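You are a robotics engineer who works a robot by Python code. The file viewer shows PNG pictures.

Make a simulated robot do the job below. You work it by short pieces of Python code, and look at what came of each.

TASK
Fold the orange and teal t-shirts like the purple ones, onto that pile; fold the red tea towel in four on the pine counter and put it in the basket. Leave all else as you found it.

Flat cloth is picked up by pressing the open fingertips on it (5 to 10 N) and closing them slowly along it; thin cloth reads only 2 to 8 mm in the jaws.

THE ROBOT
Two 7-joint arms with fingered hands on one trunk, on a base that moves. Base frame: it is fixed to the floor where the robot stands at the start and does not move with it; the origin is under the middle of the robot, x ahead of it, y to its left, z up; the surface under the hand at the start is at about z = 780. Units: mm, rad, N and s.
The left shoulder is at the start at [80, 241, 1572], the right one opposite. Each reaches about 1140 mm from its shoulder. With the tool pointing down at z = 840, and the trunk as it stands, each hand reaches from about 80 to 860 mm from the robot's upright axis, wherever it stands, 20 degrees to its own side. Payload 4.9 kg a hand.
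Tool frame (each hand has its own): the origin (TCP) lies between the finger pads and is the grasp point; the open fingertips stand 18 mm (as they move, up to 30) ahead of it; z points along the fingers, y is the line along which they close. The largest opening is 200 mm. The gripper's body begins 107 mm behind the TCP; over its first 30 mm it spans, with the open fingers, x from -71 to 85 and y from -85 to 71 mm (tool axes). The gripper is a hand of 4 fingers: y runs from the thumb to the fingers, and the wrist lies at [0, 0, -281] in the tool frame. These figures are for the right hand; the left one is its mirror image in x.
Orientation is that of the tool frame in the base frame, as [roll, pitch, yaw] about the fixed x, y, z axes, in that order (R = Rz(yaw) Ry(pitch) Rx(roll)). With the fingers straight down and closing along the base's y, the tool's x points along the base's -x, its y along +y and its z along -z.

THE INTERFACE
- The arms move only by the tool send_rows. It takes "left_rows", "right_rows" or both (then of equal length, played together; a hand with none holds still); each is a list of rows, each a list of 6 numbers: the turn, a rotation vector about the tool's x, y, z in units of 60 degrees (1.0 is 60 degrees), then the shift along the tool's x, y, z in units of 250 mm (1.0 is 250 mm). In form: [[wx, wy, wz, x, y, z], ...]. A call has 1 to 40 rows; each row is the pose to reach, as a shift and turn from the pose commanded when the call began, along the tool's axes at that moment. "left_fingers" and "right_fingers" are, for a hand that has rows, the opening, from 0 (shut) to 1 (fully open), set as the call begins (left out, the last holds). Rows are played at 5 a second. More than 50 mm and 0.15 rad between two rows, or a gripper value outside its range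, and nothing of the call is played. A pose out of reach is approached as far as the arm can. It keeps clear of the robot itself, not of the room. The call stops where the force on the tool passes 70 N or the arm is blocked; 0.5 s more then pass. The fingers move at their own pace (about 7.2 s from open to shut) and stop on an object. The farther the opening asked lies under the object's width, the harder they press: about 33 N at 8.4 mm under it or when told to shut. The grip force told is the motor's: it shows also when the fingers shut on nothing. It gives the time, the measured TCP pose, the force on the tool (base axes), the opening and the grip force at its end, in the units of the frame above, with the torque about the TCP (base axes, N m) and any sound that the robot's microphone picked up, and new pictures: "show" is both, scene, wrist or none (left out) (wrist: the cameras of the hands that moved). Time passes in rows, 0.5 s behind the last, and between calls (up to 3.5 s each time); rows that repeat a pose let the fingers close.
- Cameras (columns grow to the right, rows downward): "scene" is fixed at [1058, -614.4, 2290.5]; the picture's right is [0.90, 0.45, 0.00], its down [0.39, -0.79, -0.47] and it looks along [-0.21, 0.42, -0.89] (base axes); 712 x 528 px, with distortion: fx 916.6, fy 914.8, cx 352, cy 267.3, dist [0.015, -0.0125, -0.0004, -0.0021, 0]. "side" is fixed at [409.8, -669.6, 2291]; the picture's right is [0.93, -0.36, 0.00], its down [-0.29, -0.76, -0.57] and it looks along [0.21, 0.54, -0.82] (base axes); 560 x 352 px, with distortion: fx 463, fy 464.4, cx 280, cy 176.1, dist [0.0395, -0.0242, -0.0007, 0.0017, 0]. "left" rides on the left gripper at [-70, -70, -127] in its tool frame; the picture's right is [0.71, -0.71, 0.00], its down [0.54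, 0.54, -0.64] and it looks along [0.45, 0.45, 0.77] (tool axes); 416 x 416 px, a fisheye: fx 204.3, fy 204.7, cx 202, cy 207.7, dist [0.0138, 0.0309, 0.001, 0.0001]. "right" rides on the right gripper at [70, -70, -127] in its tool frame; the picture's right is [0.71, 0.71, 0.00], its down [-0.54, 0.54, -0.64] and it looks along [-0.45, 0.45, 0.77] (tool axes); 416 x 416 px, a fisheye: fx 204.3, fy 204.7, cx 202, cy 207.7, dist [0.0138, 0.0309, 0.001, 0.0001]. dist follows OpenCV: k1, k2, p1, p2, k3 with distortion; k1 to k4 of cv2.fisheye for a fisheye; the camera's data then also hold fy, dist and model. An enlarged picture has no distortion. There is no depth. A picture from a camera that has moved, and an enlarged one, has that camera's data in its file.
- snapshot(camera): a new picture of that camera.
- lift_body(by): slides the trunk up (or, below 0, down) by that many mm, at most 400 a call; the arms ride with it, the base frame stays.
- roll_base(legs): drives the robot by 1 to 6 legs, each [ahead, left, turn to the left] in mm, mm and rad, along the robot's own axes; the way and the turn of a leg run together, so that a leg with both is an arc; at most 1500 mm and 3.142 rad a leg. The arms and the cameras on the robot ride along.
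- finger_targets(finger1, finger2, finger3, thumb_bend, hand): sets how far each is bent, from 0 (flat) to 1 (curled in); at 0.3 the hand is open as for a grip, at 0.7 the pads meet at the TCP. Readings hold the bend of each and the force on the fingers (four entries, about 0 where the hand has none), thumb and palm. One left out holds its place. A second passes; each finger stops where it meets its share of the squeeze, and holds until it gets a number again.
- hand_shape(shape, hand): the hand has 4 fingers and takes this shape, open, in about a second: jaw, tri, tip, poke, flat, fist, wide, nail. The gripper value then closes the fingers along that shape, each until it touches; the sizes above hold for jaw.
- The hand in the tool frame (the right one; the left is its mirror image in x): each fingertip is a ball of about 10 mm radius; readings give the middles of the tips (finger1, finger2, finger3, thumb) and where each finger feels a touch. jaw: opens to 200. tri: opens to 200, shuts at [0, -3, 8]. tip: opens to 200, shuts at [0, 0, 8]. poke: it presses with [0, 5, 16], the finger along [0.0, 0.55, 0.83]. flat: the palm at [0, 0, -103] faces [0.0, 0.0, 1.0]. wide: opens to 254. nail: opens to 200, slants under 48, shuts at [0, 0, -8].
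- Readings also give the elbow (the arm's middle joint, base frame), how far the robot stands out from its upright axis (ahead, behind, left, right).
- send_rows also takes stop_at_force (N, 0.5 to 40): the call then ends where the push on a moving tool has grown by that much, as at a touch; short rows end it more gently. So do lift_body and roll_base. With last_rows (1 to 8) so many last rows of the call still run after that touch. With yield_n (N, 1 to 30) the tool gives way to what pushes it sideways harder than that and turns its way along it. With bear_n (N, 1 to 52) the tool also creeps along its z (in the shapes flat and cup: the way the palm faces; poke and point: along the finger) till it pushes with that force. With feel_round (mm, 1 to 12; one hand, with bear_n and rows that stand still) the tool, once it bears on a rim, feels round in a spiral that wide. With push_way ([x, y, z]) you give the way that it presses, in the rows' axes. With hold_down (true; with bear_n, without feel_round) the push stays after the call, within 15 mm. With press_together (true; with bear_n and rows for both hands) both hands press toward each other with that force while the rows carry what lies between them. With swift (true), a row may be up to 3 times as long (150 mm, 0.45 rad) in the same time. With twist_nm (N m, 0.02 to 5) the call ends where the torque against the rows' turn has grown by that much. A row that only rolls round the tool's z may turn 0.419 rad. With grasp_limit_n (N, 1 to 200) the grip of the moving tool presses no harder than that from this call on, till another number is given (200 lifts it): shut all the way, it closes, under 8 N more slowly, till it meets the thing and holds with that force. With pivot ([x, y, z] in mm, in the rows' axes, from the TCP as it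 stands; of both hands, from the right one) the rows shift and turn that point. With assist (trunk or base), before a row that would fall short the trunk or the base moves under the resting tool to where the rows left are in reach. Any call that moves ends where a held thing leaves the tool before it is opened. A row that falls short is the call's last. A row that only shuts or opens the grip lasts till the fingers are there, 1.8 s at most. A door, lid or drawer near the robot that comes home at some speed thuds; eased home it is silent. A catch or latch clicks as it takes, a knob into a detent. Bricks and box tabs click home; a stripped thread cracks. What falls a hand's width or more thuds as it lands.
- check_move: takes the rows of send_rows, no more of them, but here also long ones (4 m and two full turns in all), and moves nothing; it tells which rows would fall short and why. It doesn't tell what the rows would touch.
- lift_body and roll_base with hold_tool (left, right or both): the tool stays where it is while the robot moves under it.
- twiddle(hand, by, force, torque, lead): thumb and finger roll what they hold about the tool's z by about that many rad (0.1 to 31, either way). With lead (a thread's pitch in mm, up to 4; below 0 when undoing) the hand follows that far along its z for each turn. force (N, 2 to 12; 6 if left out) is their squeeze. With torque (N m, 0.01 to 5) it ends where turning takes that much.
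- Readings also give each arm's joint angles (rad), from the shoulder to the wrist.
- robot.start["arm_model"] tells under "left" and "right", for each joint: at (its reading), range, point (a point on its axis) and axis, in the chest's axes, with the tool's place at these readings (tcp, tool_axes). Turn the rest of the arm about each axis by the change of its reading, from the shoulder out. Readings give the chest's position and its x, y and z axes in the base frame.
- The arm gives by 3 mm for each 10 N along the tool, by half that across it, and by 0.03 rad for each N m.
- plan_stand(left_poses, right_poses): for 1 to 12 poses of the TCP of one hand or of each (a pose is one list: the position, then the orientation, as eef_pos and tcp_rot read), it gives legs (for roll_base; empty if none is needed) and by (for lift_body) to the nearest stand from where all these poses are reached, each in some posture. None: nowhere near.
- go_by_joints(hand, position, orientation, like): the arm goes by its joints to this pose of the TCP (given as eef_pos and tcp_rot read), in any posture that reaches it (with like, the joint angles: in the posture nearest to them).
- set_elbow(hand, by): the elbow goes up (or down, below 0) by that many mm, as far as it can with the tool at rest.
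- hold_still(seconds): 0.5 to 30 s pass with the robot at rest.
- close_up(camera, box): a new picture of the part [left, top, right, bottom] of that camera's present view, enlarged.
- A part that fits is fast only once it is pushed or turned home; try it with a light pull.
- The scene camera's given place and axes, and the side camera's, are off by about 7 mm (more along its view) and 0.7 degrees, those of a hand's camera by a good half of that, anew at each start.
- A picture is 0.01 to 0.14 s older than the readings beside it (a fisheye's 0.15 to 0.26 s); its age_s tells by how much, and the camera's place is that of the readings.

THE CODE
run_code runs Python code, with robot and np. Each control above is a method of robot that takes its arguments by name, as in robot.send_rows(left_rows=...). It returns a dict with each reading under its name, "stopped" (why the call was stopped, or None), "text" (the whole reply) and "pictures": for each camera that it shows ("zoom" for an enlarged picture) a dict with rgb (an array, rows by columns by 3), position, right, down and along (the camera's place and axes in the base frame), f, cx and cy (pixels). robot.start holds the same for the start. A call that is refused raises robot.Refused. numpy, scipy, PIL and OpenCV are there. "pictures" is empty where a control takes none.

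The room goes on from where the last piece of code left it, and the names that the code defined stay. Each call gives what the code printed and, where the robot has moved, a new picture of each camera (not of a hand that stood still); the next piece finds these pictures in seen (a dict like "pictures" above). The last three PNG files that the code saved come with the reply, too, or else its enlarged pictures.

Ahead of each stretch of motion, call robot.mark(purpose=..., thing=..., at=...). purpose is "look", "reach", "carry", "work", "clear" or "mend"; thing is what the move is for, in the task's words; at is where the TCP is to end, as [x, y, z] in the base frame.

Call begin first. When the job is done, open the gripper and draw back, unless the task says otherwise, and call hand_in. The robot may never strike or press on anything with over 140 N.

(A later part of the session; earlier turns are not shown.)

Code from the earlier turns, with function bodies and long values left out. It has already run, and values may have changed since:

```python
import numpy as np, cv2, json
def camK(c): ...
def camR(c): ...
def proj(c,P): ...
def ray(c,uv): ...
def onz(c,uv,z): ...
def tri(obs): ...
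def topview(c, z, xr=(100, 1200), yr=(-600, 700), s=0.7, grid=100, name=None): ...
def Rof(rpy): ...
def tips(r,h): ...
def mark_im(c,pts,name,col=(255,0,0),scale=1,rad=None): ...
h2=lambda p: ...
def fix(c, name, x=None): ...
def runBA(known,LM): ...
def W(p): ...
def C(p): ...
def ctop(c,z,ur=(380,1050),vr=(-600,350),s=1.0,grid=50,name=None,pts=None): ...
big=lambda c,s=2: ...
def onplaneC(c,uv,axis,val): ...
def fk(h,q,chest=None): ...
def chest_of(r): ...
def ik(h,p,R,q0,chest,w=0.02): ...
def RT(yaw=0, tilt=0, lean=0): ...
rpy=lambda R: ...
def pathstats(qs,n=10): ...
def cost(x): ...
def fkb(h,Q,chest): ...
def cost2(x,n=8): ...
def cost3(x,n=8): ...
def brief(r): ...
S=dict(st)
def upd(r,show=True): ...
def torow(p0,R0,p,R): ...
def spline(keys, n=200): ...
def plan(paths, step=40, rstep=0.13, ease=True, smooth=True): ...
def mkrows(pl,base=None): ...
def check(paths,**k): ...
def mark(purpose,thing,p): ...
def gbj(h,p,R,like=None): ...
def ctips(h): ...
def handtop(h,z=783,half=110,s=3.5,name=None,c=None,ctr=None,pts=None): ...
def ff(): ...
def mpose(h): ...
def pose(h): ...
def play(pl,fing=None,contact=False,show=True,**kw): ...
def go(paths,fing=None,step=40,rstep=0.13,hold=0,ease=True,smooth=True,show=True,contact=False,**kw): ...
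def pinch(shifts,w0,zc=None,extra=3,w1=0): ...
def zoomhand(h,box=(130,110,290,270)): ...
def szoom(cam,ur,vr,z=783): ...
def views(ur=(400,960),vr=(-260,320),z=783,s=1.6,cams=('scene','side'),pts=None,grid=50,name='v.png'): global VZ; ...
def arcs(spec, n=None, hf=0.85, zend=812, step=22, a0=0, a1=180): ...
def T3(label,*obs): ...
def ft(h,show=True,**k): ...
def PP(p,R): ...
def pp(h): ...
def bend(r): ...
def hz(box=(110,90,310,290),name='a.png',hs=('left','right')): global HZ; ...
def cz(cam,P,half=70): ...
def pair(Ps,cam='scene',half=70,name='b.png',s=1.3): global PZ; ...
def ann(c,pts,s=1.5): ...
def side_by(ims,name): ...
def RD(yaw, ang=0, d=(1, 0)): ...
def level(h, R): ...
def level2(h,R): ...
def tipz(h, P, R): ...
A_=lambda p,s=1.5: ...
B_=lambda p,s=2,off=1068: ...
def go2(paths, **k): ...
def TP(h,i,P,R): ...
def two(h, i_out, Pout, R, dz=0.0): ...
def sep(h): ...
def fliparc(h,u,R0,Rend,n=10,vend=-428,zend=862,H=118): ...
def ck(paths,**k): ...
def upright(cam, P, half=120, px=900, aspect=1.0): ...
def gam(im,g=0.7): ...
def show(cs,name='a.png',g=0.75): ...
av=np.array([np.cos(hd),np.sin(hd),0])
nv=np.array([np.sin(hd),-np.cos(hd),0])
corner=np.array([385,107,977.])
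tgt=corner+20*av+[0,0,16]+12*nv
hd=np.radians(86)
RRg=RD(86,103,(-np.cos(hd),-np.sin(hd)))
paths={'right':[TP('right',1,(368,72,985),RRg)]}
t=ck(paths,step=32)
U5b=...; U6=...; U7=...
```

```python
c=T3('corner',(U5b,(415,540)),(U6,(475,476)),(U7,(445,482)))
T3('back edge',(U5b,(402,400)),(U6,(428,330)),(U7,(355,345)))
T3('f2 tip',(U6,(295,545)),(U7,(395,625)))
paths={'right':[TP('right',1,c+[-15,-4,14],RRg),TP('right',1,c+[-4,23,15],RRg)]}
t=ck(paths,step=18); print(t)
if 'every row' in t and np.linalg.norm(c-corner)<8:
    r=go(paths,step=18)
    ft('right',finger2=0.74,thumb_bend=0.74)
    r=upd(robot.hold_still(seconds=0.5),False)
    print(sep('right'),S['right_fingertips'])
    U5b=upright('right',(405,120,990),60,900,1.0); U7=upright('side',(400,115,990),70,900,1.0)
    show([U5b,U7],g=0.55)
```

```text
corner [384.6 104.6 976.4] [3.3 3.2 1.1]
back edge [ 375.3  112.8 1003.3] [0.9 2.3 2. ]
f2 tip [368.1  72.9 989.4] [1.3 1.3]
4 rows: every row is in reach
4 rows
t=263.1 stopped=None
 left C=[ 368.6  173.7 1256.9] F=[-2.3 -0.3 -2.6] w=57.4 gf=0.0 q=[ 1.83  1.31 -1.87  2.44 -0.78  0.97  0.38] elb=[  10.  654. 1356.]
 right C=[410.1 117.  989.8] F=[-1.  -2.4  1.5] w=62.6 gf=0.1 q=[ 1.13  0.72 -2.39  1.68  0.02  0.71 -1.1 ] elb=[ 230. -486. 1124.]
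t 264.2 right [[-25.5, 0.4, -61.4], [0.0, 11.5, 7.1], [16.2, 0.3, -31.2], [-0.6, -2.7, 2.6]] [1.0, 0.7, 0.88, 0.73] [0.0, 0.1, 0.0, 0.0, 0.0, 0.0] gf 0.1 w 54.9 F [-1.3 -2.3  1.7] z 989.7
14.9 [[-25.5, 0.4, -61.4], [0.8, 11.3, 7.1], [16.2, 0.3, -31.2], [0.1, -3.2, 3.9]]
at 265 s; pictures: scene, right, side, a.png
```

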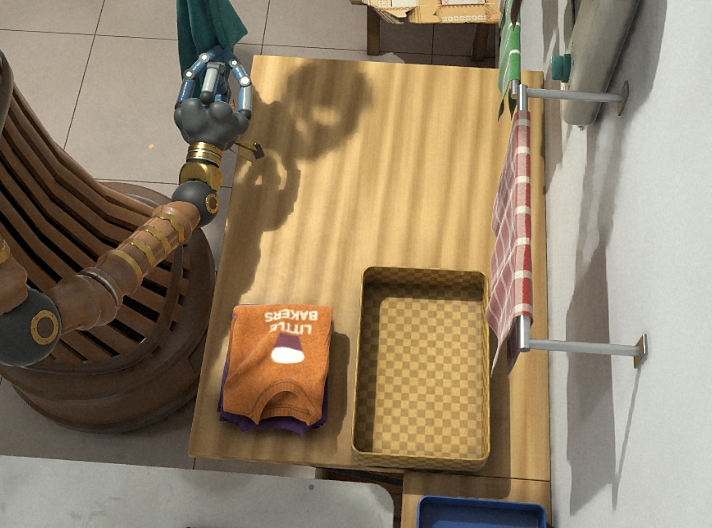

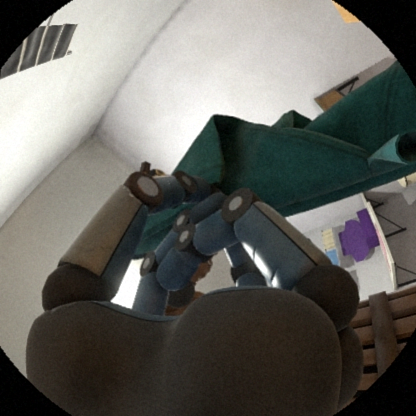

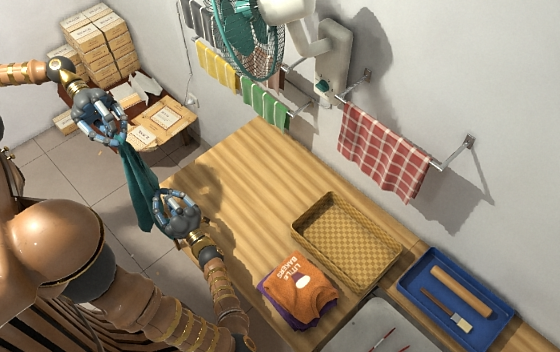

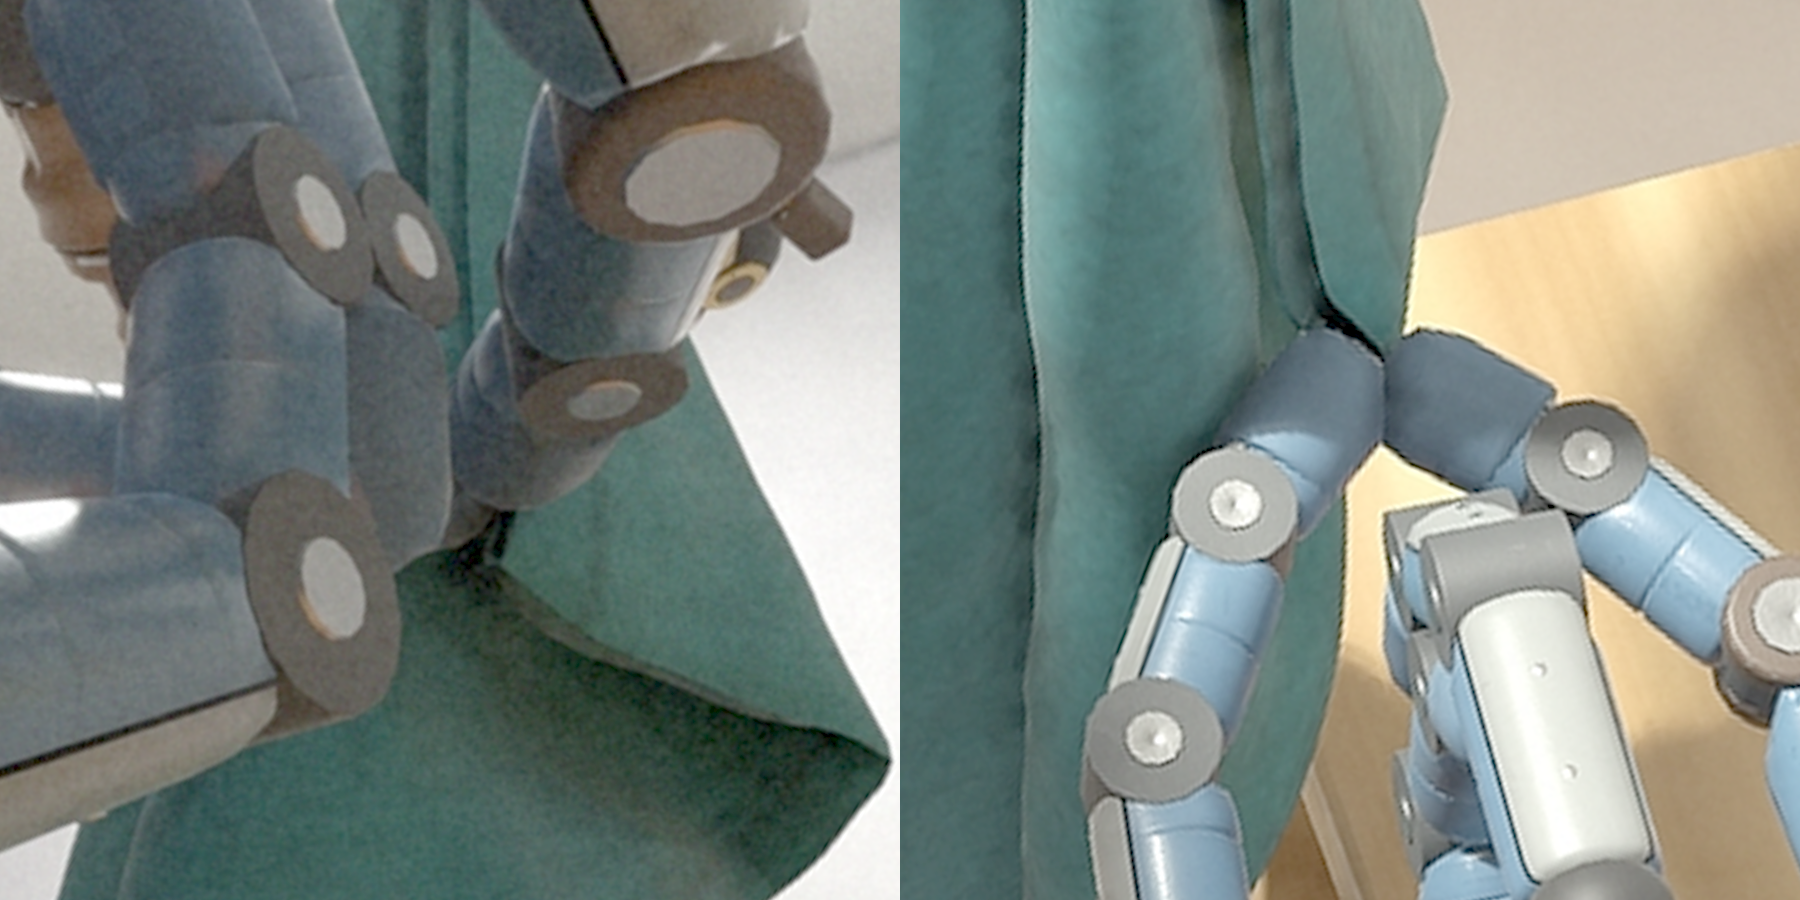

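```python
mark('mend','teal t-shirt: other hem corner, from below',(412,125,992))
ft('right',finger2=bend(26),thumb_bend=bend(36))
paths={'right':[TP('right',1,(376,104,975),RRg),TP('right',1,(376,106,952),RRg)]}
t=ck(paths,step=20); print(t)
if 'every row' in t:
    r=go(paths,step=20)
    U5b=upright('right',(390,115,975),60,900,1.0); U6=upright('scene',(385,110,975),70,900,1.0); U7=upright('side',(385,110,975),70,900,1.0)
    show([U6,U7],g=0.55); show([U5b],'b.png',g=0.55); print(np.round(ctips('right')))
```

```text
t 266.6 right [[-25.5, 0.4, -61.4], [-0.4, 27.8, 8.3], [16.2, 0.3, -31.2], [-0.3, -34.1, 6.4]] [1.0, 0.63, 0.88, 0.6] [0.1, 0.1, 0.0, 0.0, 0.1, 0.0] gf 0.1 w 65.7 F [-1.2 -2.3  1.6] z 989.7
3 rows: every row is in reach
3 rows
t=267.8 stopped=None
 left C=[ 368.9  174.1 1256.8] F=[-1.2 -1.2 -1.7] w=57.4 gf=0.0 q=[ 1.83  1.31 -1.87  2.44 -0.78  0.97  0.38] elb=[  10.  654. 1356.]
 right C=[403.8  96.2 949.4] F=[-1.1 -4.8  1. ] w=63.5 gf=0.0 q=[ 1.16  0.7  -2.42  1.57  0.01  0.81 -1.13] elb=[ 220. -483. 1118.]
[[399.  31. 961.]
 [377. 106. 952.]
 [402.  69. 927.]
 [437.  98. 950.]]
at 268 s; pictures: scene, right, side, a.png, b.png
```

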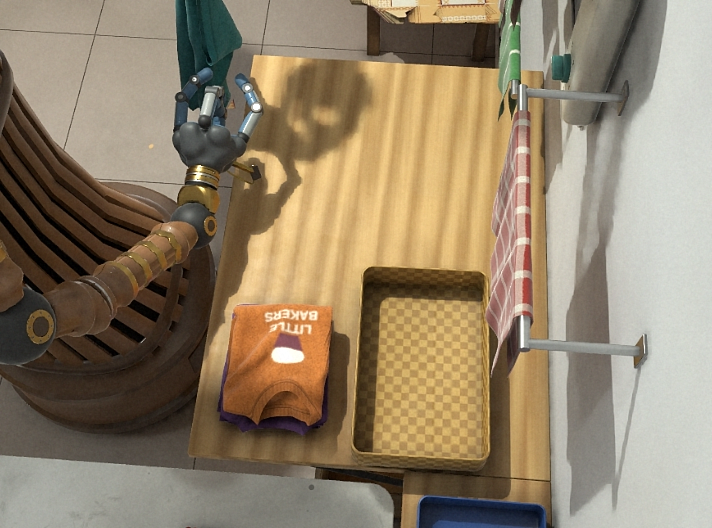

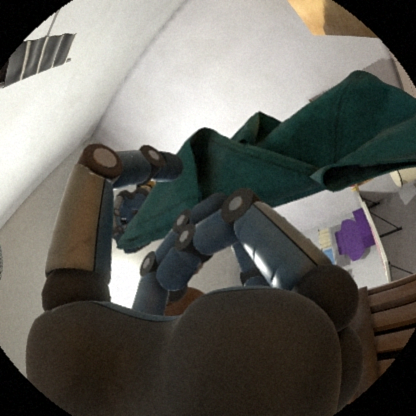

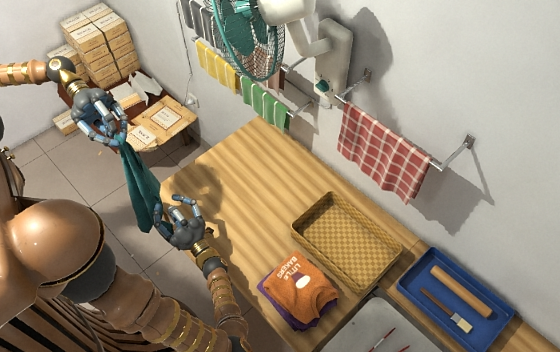

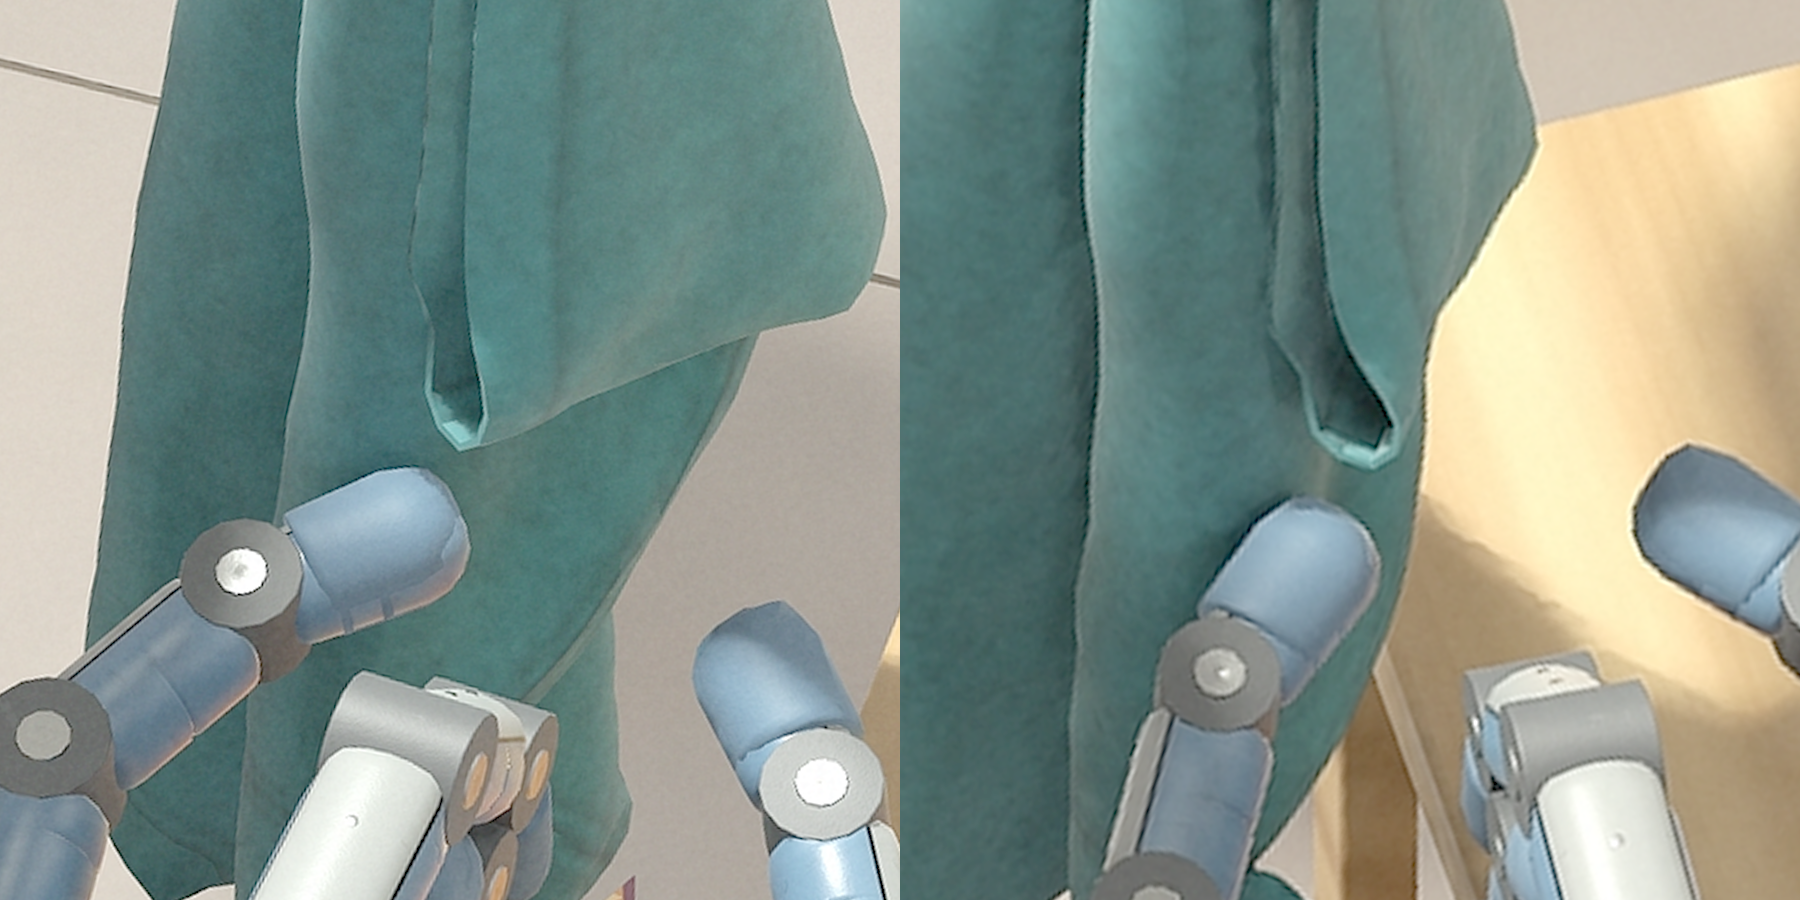

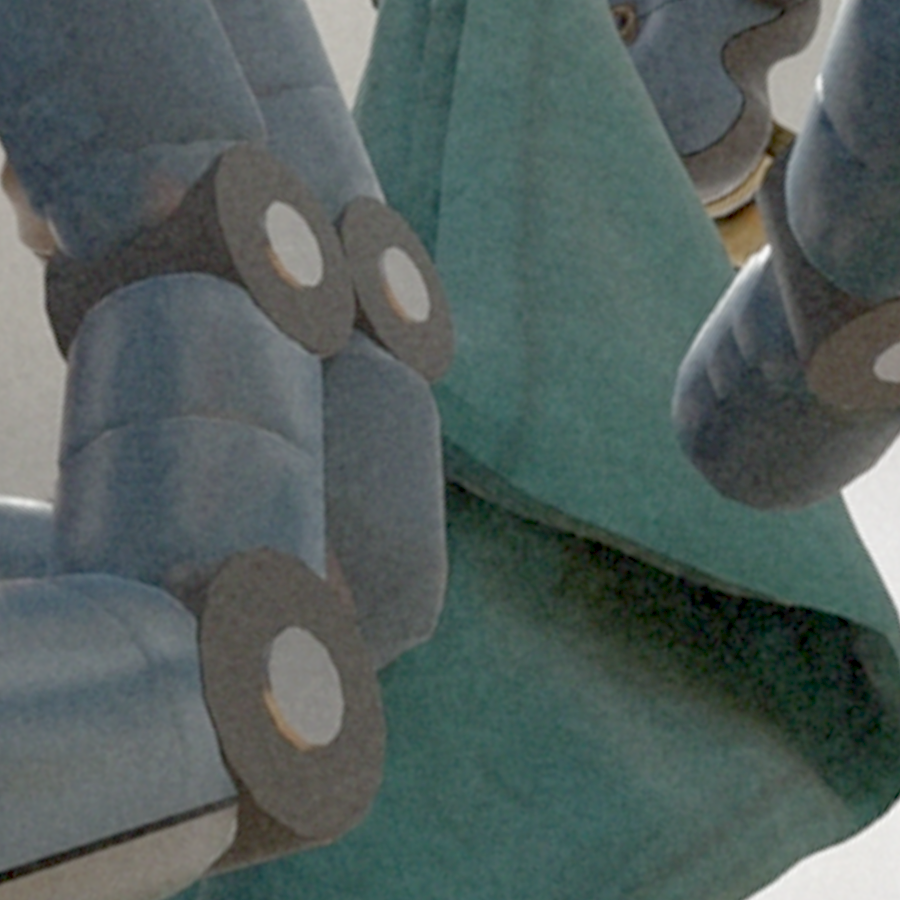

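```python
c=T3('corner',(U6,(463,450)),(U7,(458,470)))
T3('fold',(U6,(850,310)),(U7,(540,315)))
T3('f2 tip',(U6,(412,522)),(U7,(420,555)))
paths={'right':[TP('right',1,(366,132,950),RRg)]}
t=ck(paths,step=14); print(t)
if 'every row' in t:
    r=go(paths,step=14)
    U6=upright('scene',(380,120,975),70,900,1.0); U7=upright('side',(380,120,975),70,900,1.0)
    show([U6,U7],g=0.55); print(np.round(ctips('right')))
```

```text
corner [386.2 109.6 973.2] [2. 2.]
fold [422.2 181.1 926.3] [14.3 14.3]
f2 tip [379.  106.2 957.2] [1.9 1.9]
3 rows: every row is in reach
3 rows
t=269.6 stopped=None
 left C=[ 368.7  173.9 1256.8] F=[-0.5 -0.9 -1.4] w=57.4 gf=0.0 q=[ 1.83  1.31 -1.87  2.44 -0.78  0.97  0.38] elb=[  10.  654. 1356.]
 right C=[392.9 122.3 948.1] F=[-2.6 -1.5  2.4] w=63.5 gf=0.0 q=[ 1.14  0.65 -2.42  1.57 -0.01  0.78 -1.15] elb=[ 217. -466. 1108.]
[[388.  57. 959.]
 [366. 132. 950.]
 [391.  96. 925.]
 [426. 125. 949.]]
at 270 s; pictures: scene, right, side, a.png
```

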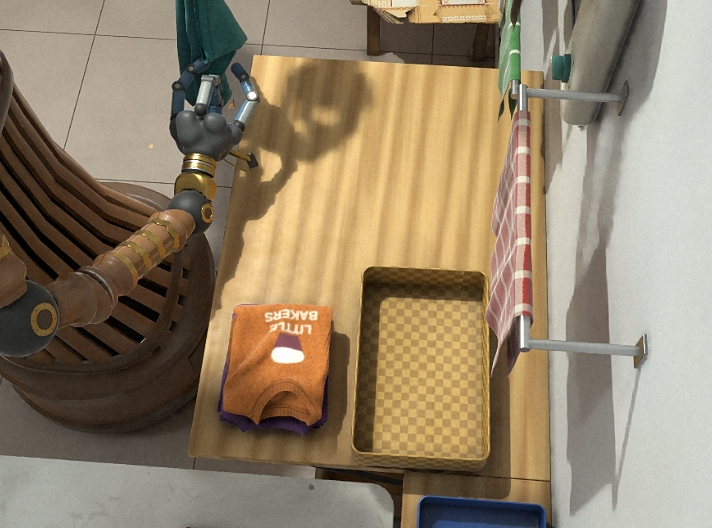

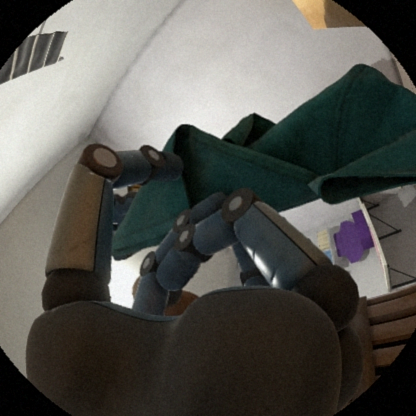

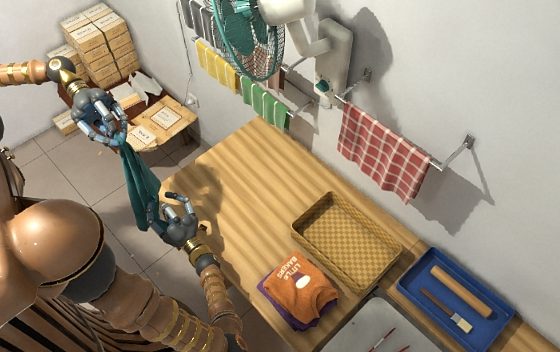

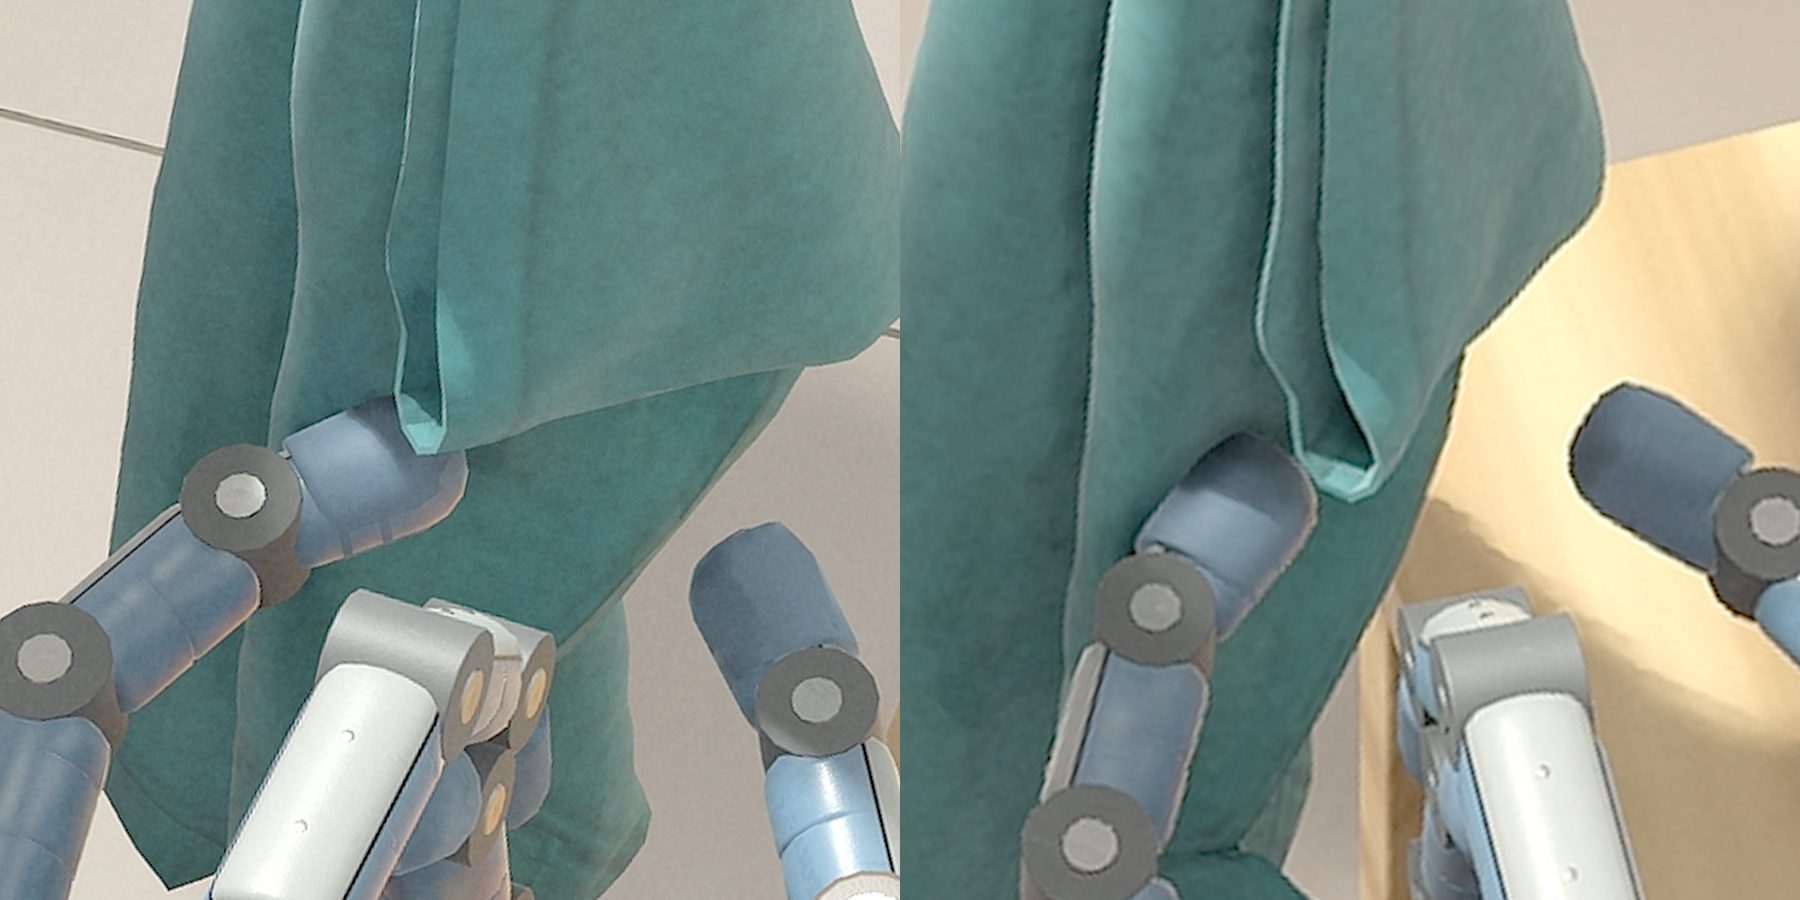

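```python
c=T3('corner',(U6,(430,452)),(U7,(452,502)))
f=T3('f2 tip',(U6,(410,455)),(U7,(355,492)))
T3('fold',(U6,(895,335)),(U7,(703,195)))
paths={'right':[TP('right',1,(367,137,968),RRg),TP('right',1,(371,143,990),RRg)]}
t=ck(paths,step=12); print(t)
if 'every row' in t:
    r=go(paths,step=12)
    U6=upright('scene',(385,130,985),70,900,1.0); U7=upright('side',(385,130,985),70,900,1.0)
    show([U6,U7],g=0.55); print(np.round(ctips('right')))
```

```text
corner [378.  111.4 979. ] [3.1 3.1]
f2 tip [368.2 133.1 953.2] [1.6 1.6]
fold [436.  168.4 964.9] [3.9 3.9]
4 rows: every row is in reach
4 rows
t=271.8 stopped=None
 left C=[ 368.8  173.8 1256.8] F=[-0.8 -1.3 -0.8] w=57.4 gf=0.0 q=[ 1.83  1.31 -1.87  2.44 -0.78  0.97  0.38] elb=[  10.  654. 1356.]
 right C=[398.1 132.3 987.4] F=[-1.1 -1.3  1. ] w=63.5 gf=0.1 q=[ 1.13  0.7  -2.4   1.68  0.02  0.69 -1.13] elb=[ 228. -478. 1118.]
[[393.  67. 998.]
 [371. 142. 990.]
 [396. 106. 965.]
 [431. 134. 988.]]
at 272 s; pictures: scene, right, side, a.png
```

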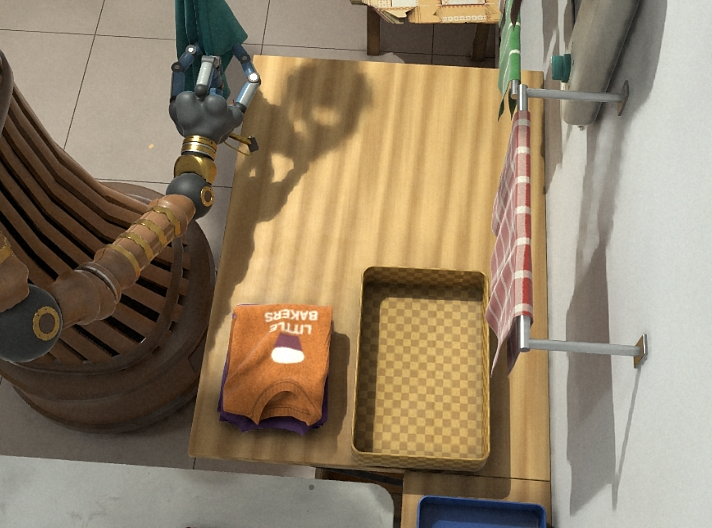

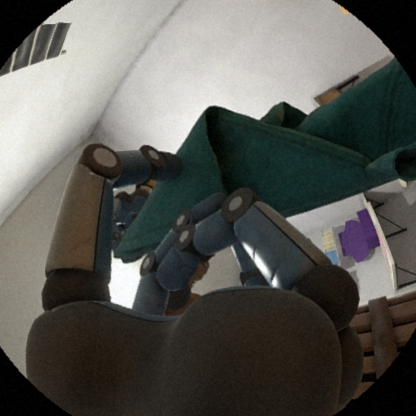

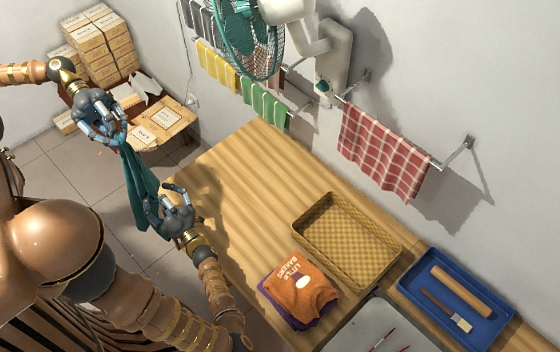

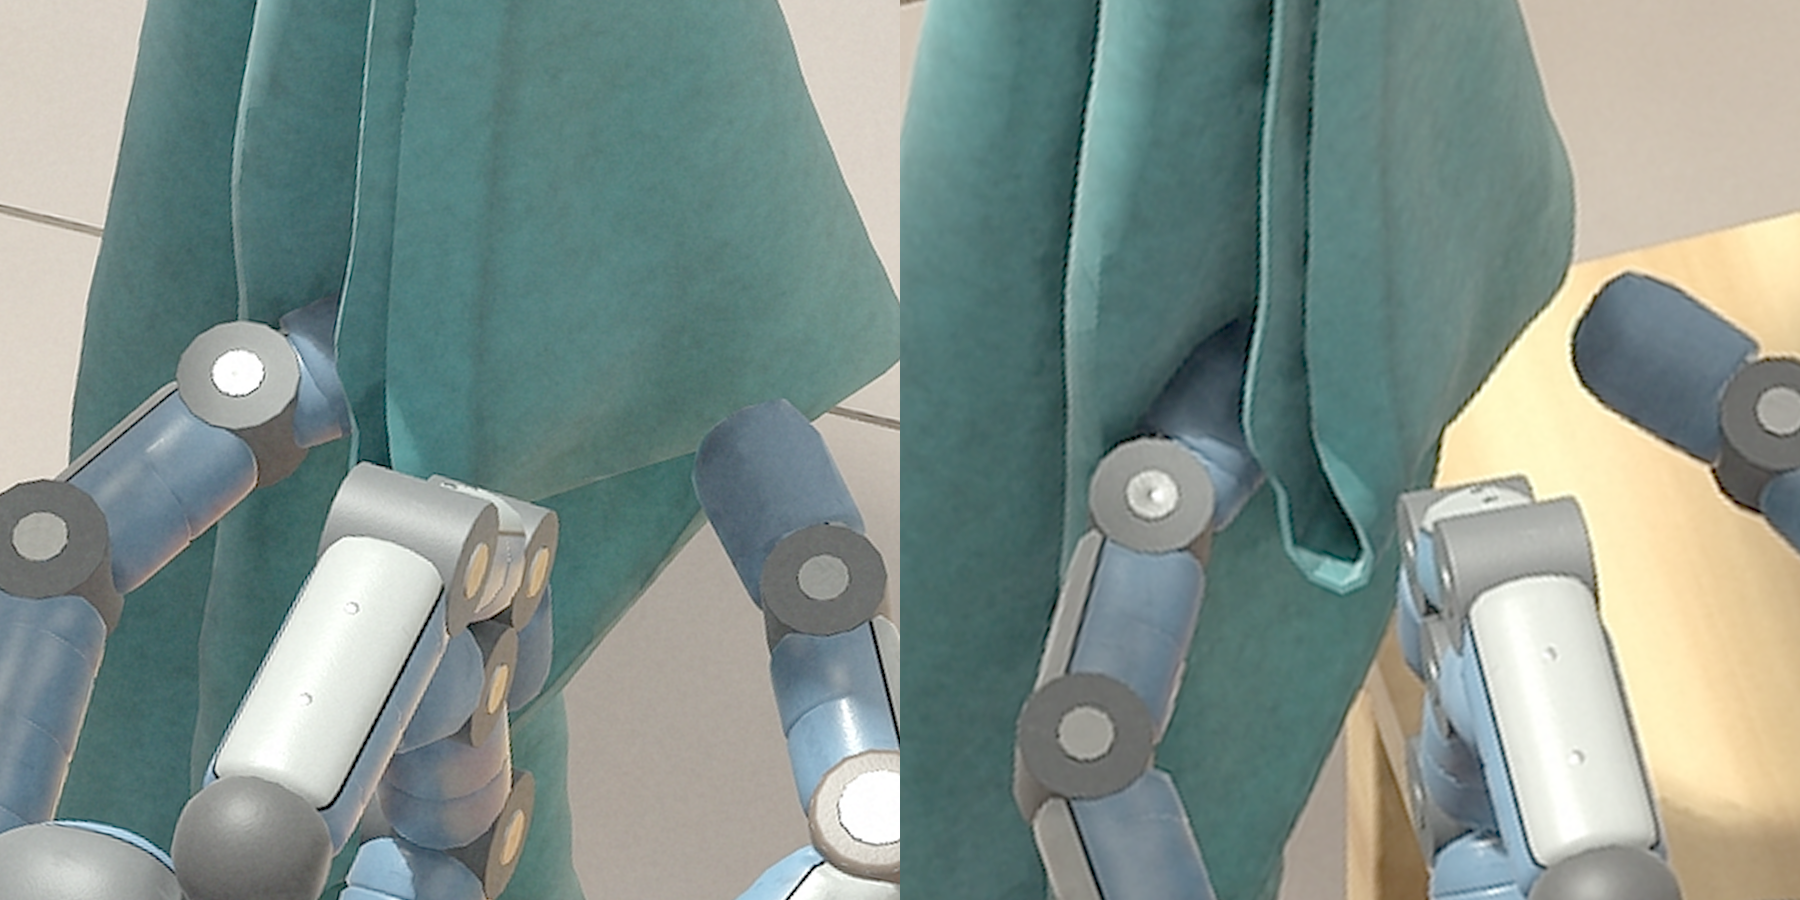

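```python
r=go({'right':[TP('right',1,(367,135,992),RRg)]},step=12,show=False)
ft('right',finger2=0.74,thumb_bend=0.74)
r=upd(robot.hold_still(seconds=0.5),False)
print(sep('right'),S['right_fingertips'],pp('right'),pp('left'))
U5b=upright('right',(397,125,990),60,900,1.0); U7=upright('side',(390,125,990),70,900,1.0)
show([U5b,U7],g=0.55)
```

```text
t 273.6 right [[-25.5, 0.4, -61.4], [0.4, 10.7, 7.3], [16.2, 0.3, -31.2], [0.0, -7.8, 6.5]] [1.0, 0.7, 0.88, 0.7] [0.0, 0.0, 0.0, 0.0, 0.0, 0.0] gf 0.0 w 58.3 F [-1.4 -1.9  1.6] z 990.0
17.9 [[-25.5, 0.4, -61.4], [0.2, 9.1, 7.5], [16.2, 0.3, -31.2], [1.0, -8.7, 6.2]] [394.74625725 133.2137227  991.79862615] [ 368.64367323  166.1519839  1254.33505154]
at 275 s; pictures: scene, right, side, a.png
```

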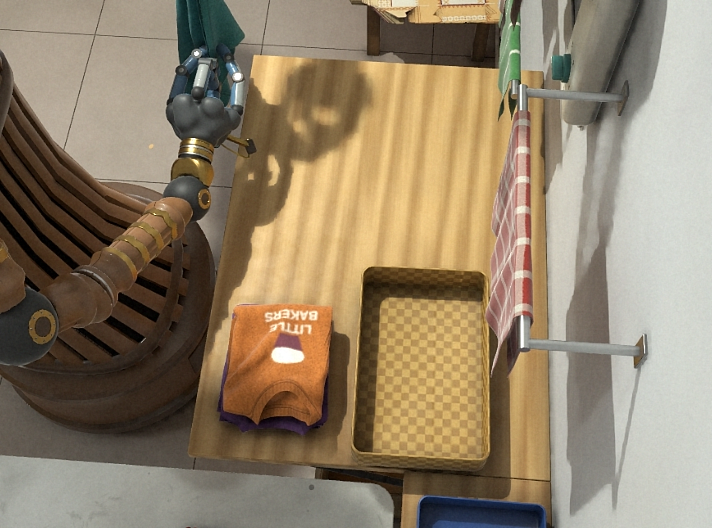

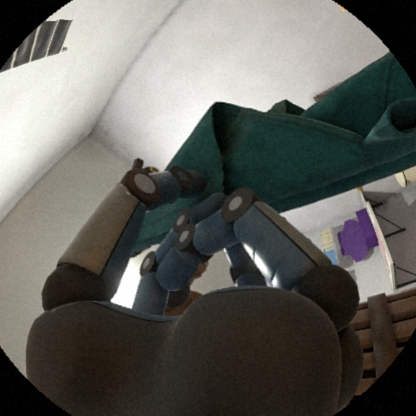

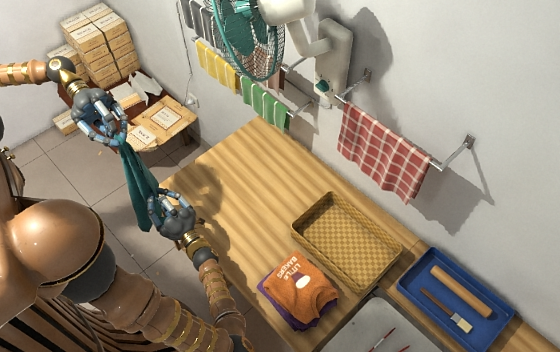

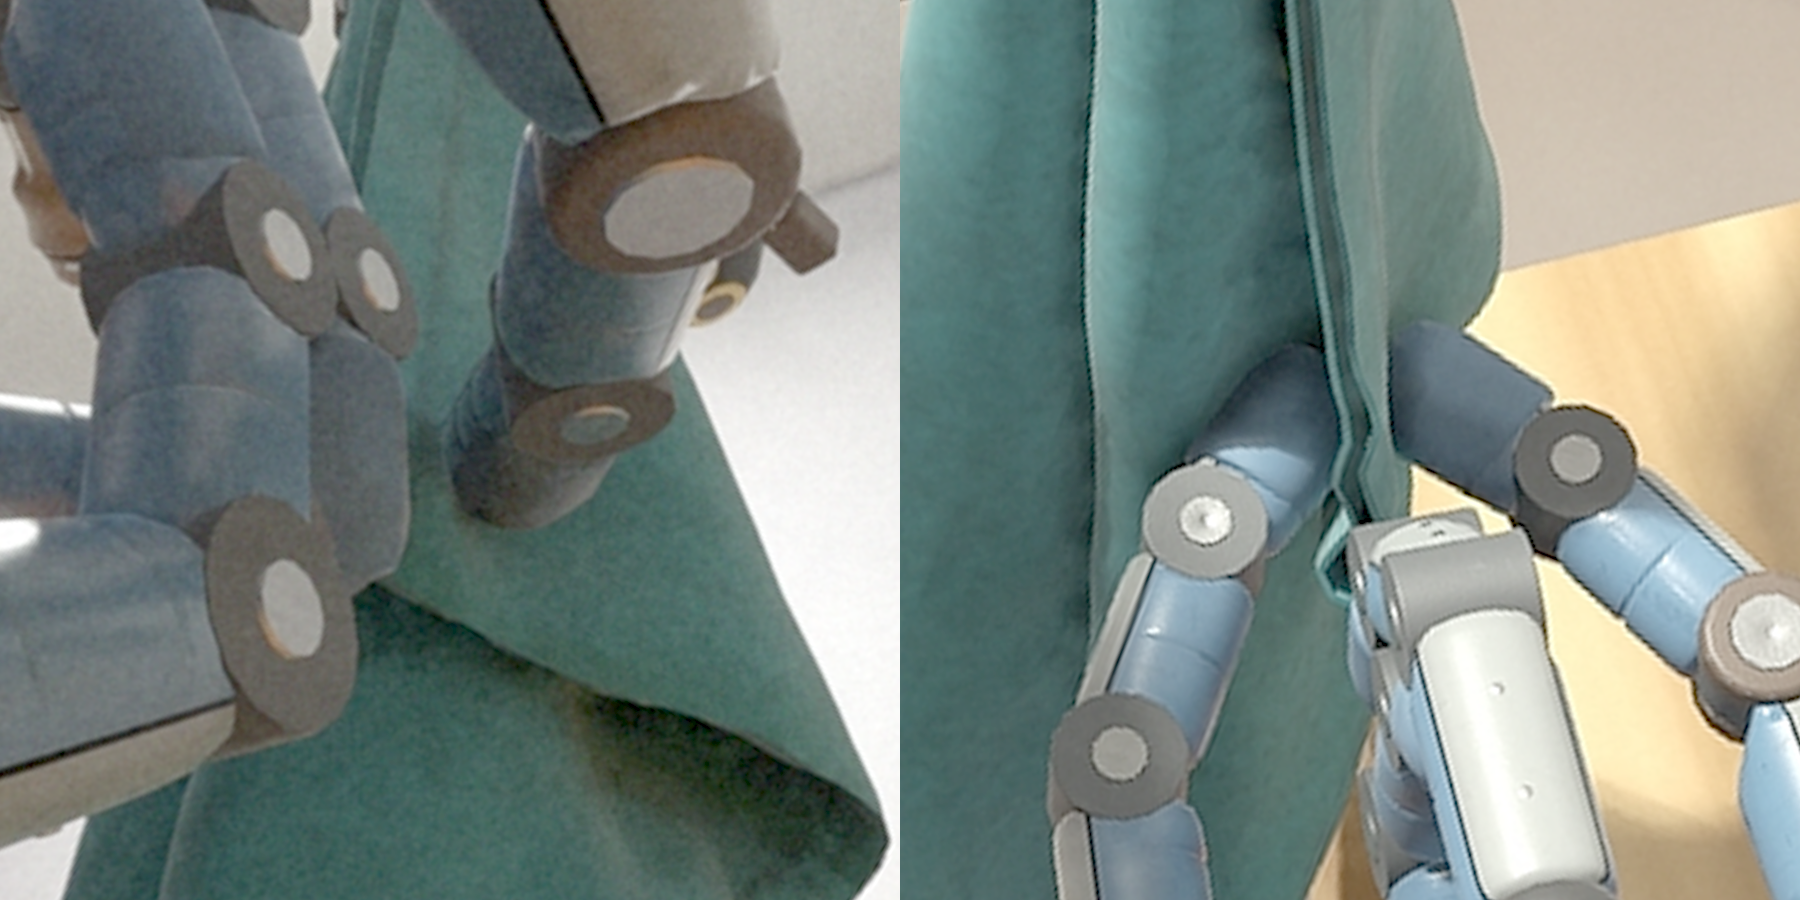

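```python
paths={'left':[PP((372,163,1215),RD(-265,74,(0,1))),PP((376,158,1170),RD(-268,76,(0,1))),PP((380,154,1140),RD(-270,78,(0,1)))],
       'right':[PP((392,40,1005),RD(88,90,(0,-1))),PP((386,-60,1065),RD(90,72,(0,-1))),PP((380,-113,1140),RD(90,55,(0,-1)))]}
t=ck(paths,step=30); print(t)
for a_,b_ in zip(paths['left'],paths['right']): print(np.linalg.norm(a_[0]+8*a_[1][:,2]-b_[0]-8*b_[1][:,2]))
if 'every row' in t:
    mark('work','teal t-shirt: spread it by the hem',(380,20,1140))
    r=go(paths,step=30)
    print(sep('left'),sep('right'))
```

```text
11 rows: every row is in reach
244.19049940568942
242.17555615709853
267.0
11 rows
t=278.0 stopped=None
 left C=[ 379.8  161.3 1142.1] F=[ 0.2 -1.1  1.1] w=57.4 gf=0.0 q=[ 1.75  1.26 -2.17  2.23 -0.71  0.9  -0.13] elb=[  41.  647. 1323.]
 right C=[ 379.3 -119.4 1143.1] F=[-1.5  0.5  0.2] w=58.3 gf=0.1 q=[ 1.16  1.88 -2.37  2.5   0.13  0.17 -0.74] elb=[ 290. -640. 1589.]
17.0 16.9
at 278 s; pictures: scene, right, left, side
```

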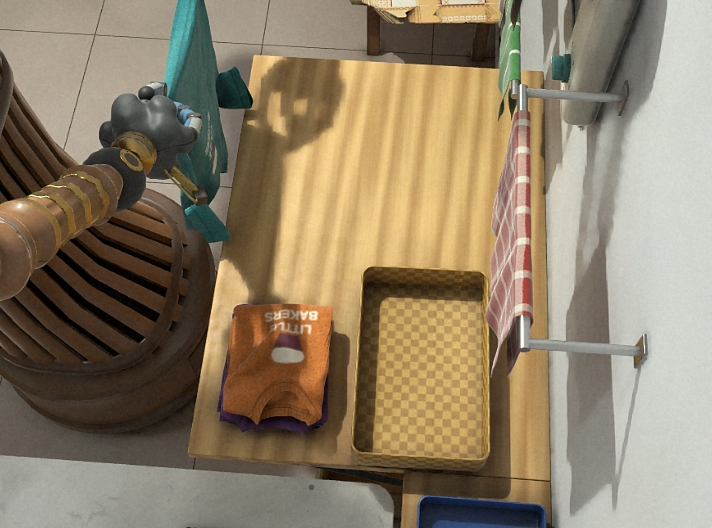

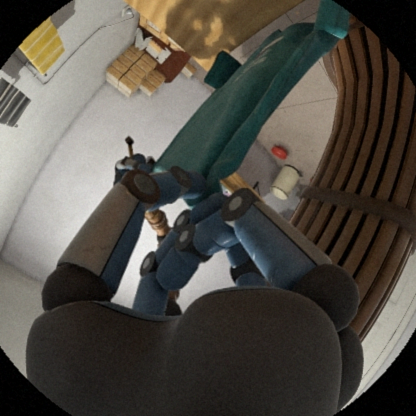

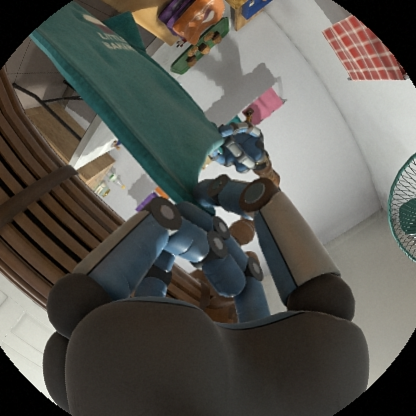

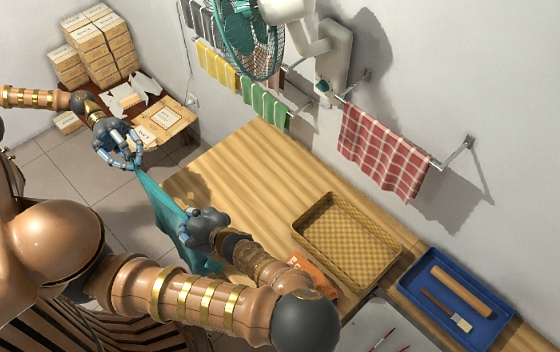

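```python
U2=upright('scene',(380,20,930),270,900,1.0); U3=upright('side',(380,20,930),270,900,1.0)
show([U2,U3],g=0.65)
U4=upright('left',(380,20,1000),200,900,1.0); U5=upright('right',(380,20,1000),200,900,1.0)
show([U4,U5],'b.png',g=0.65)
```

```text
at 281 s; pictures: a.png, b.png
```

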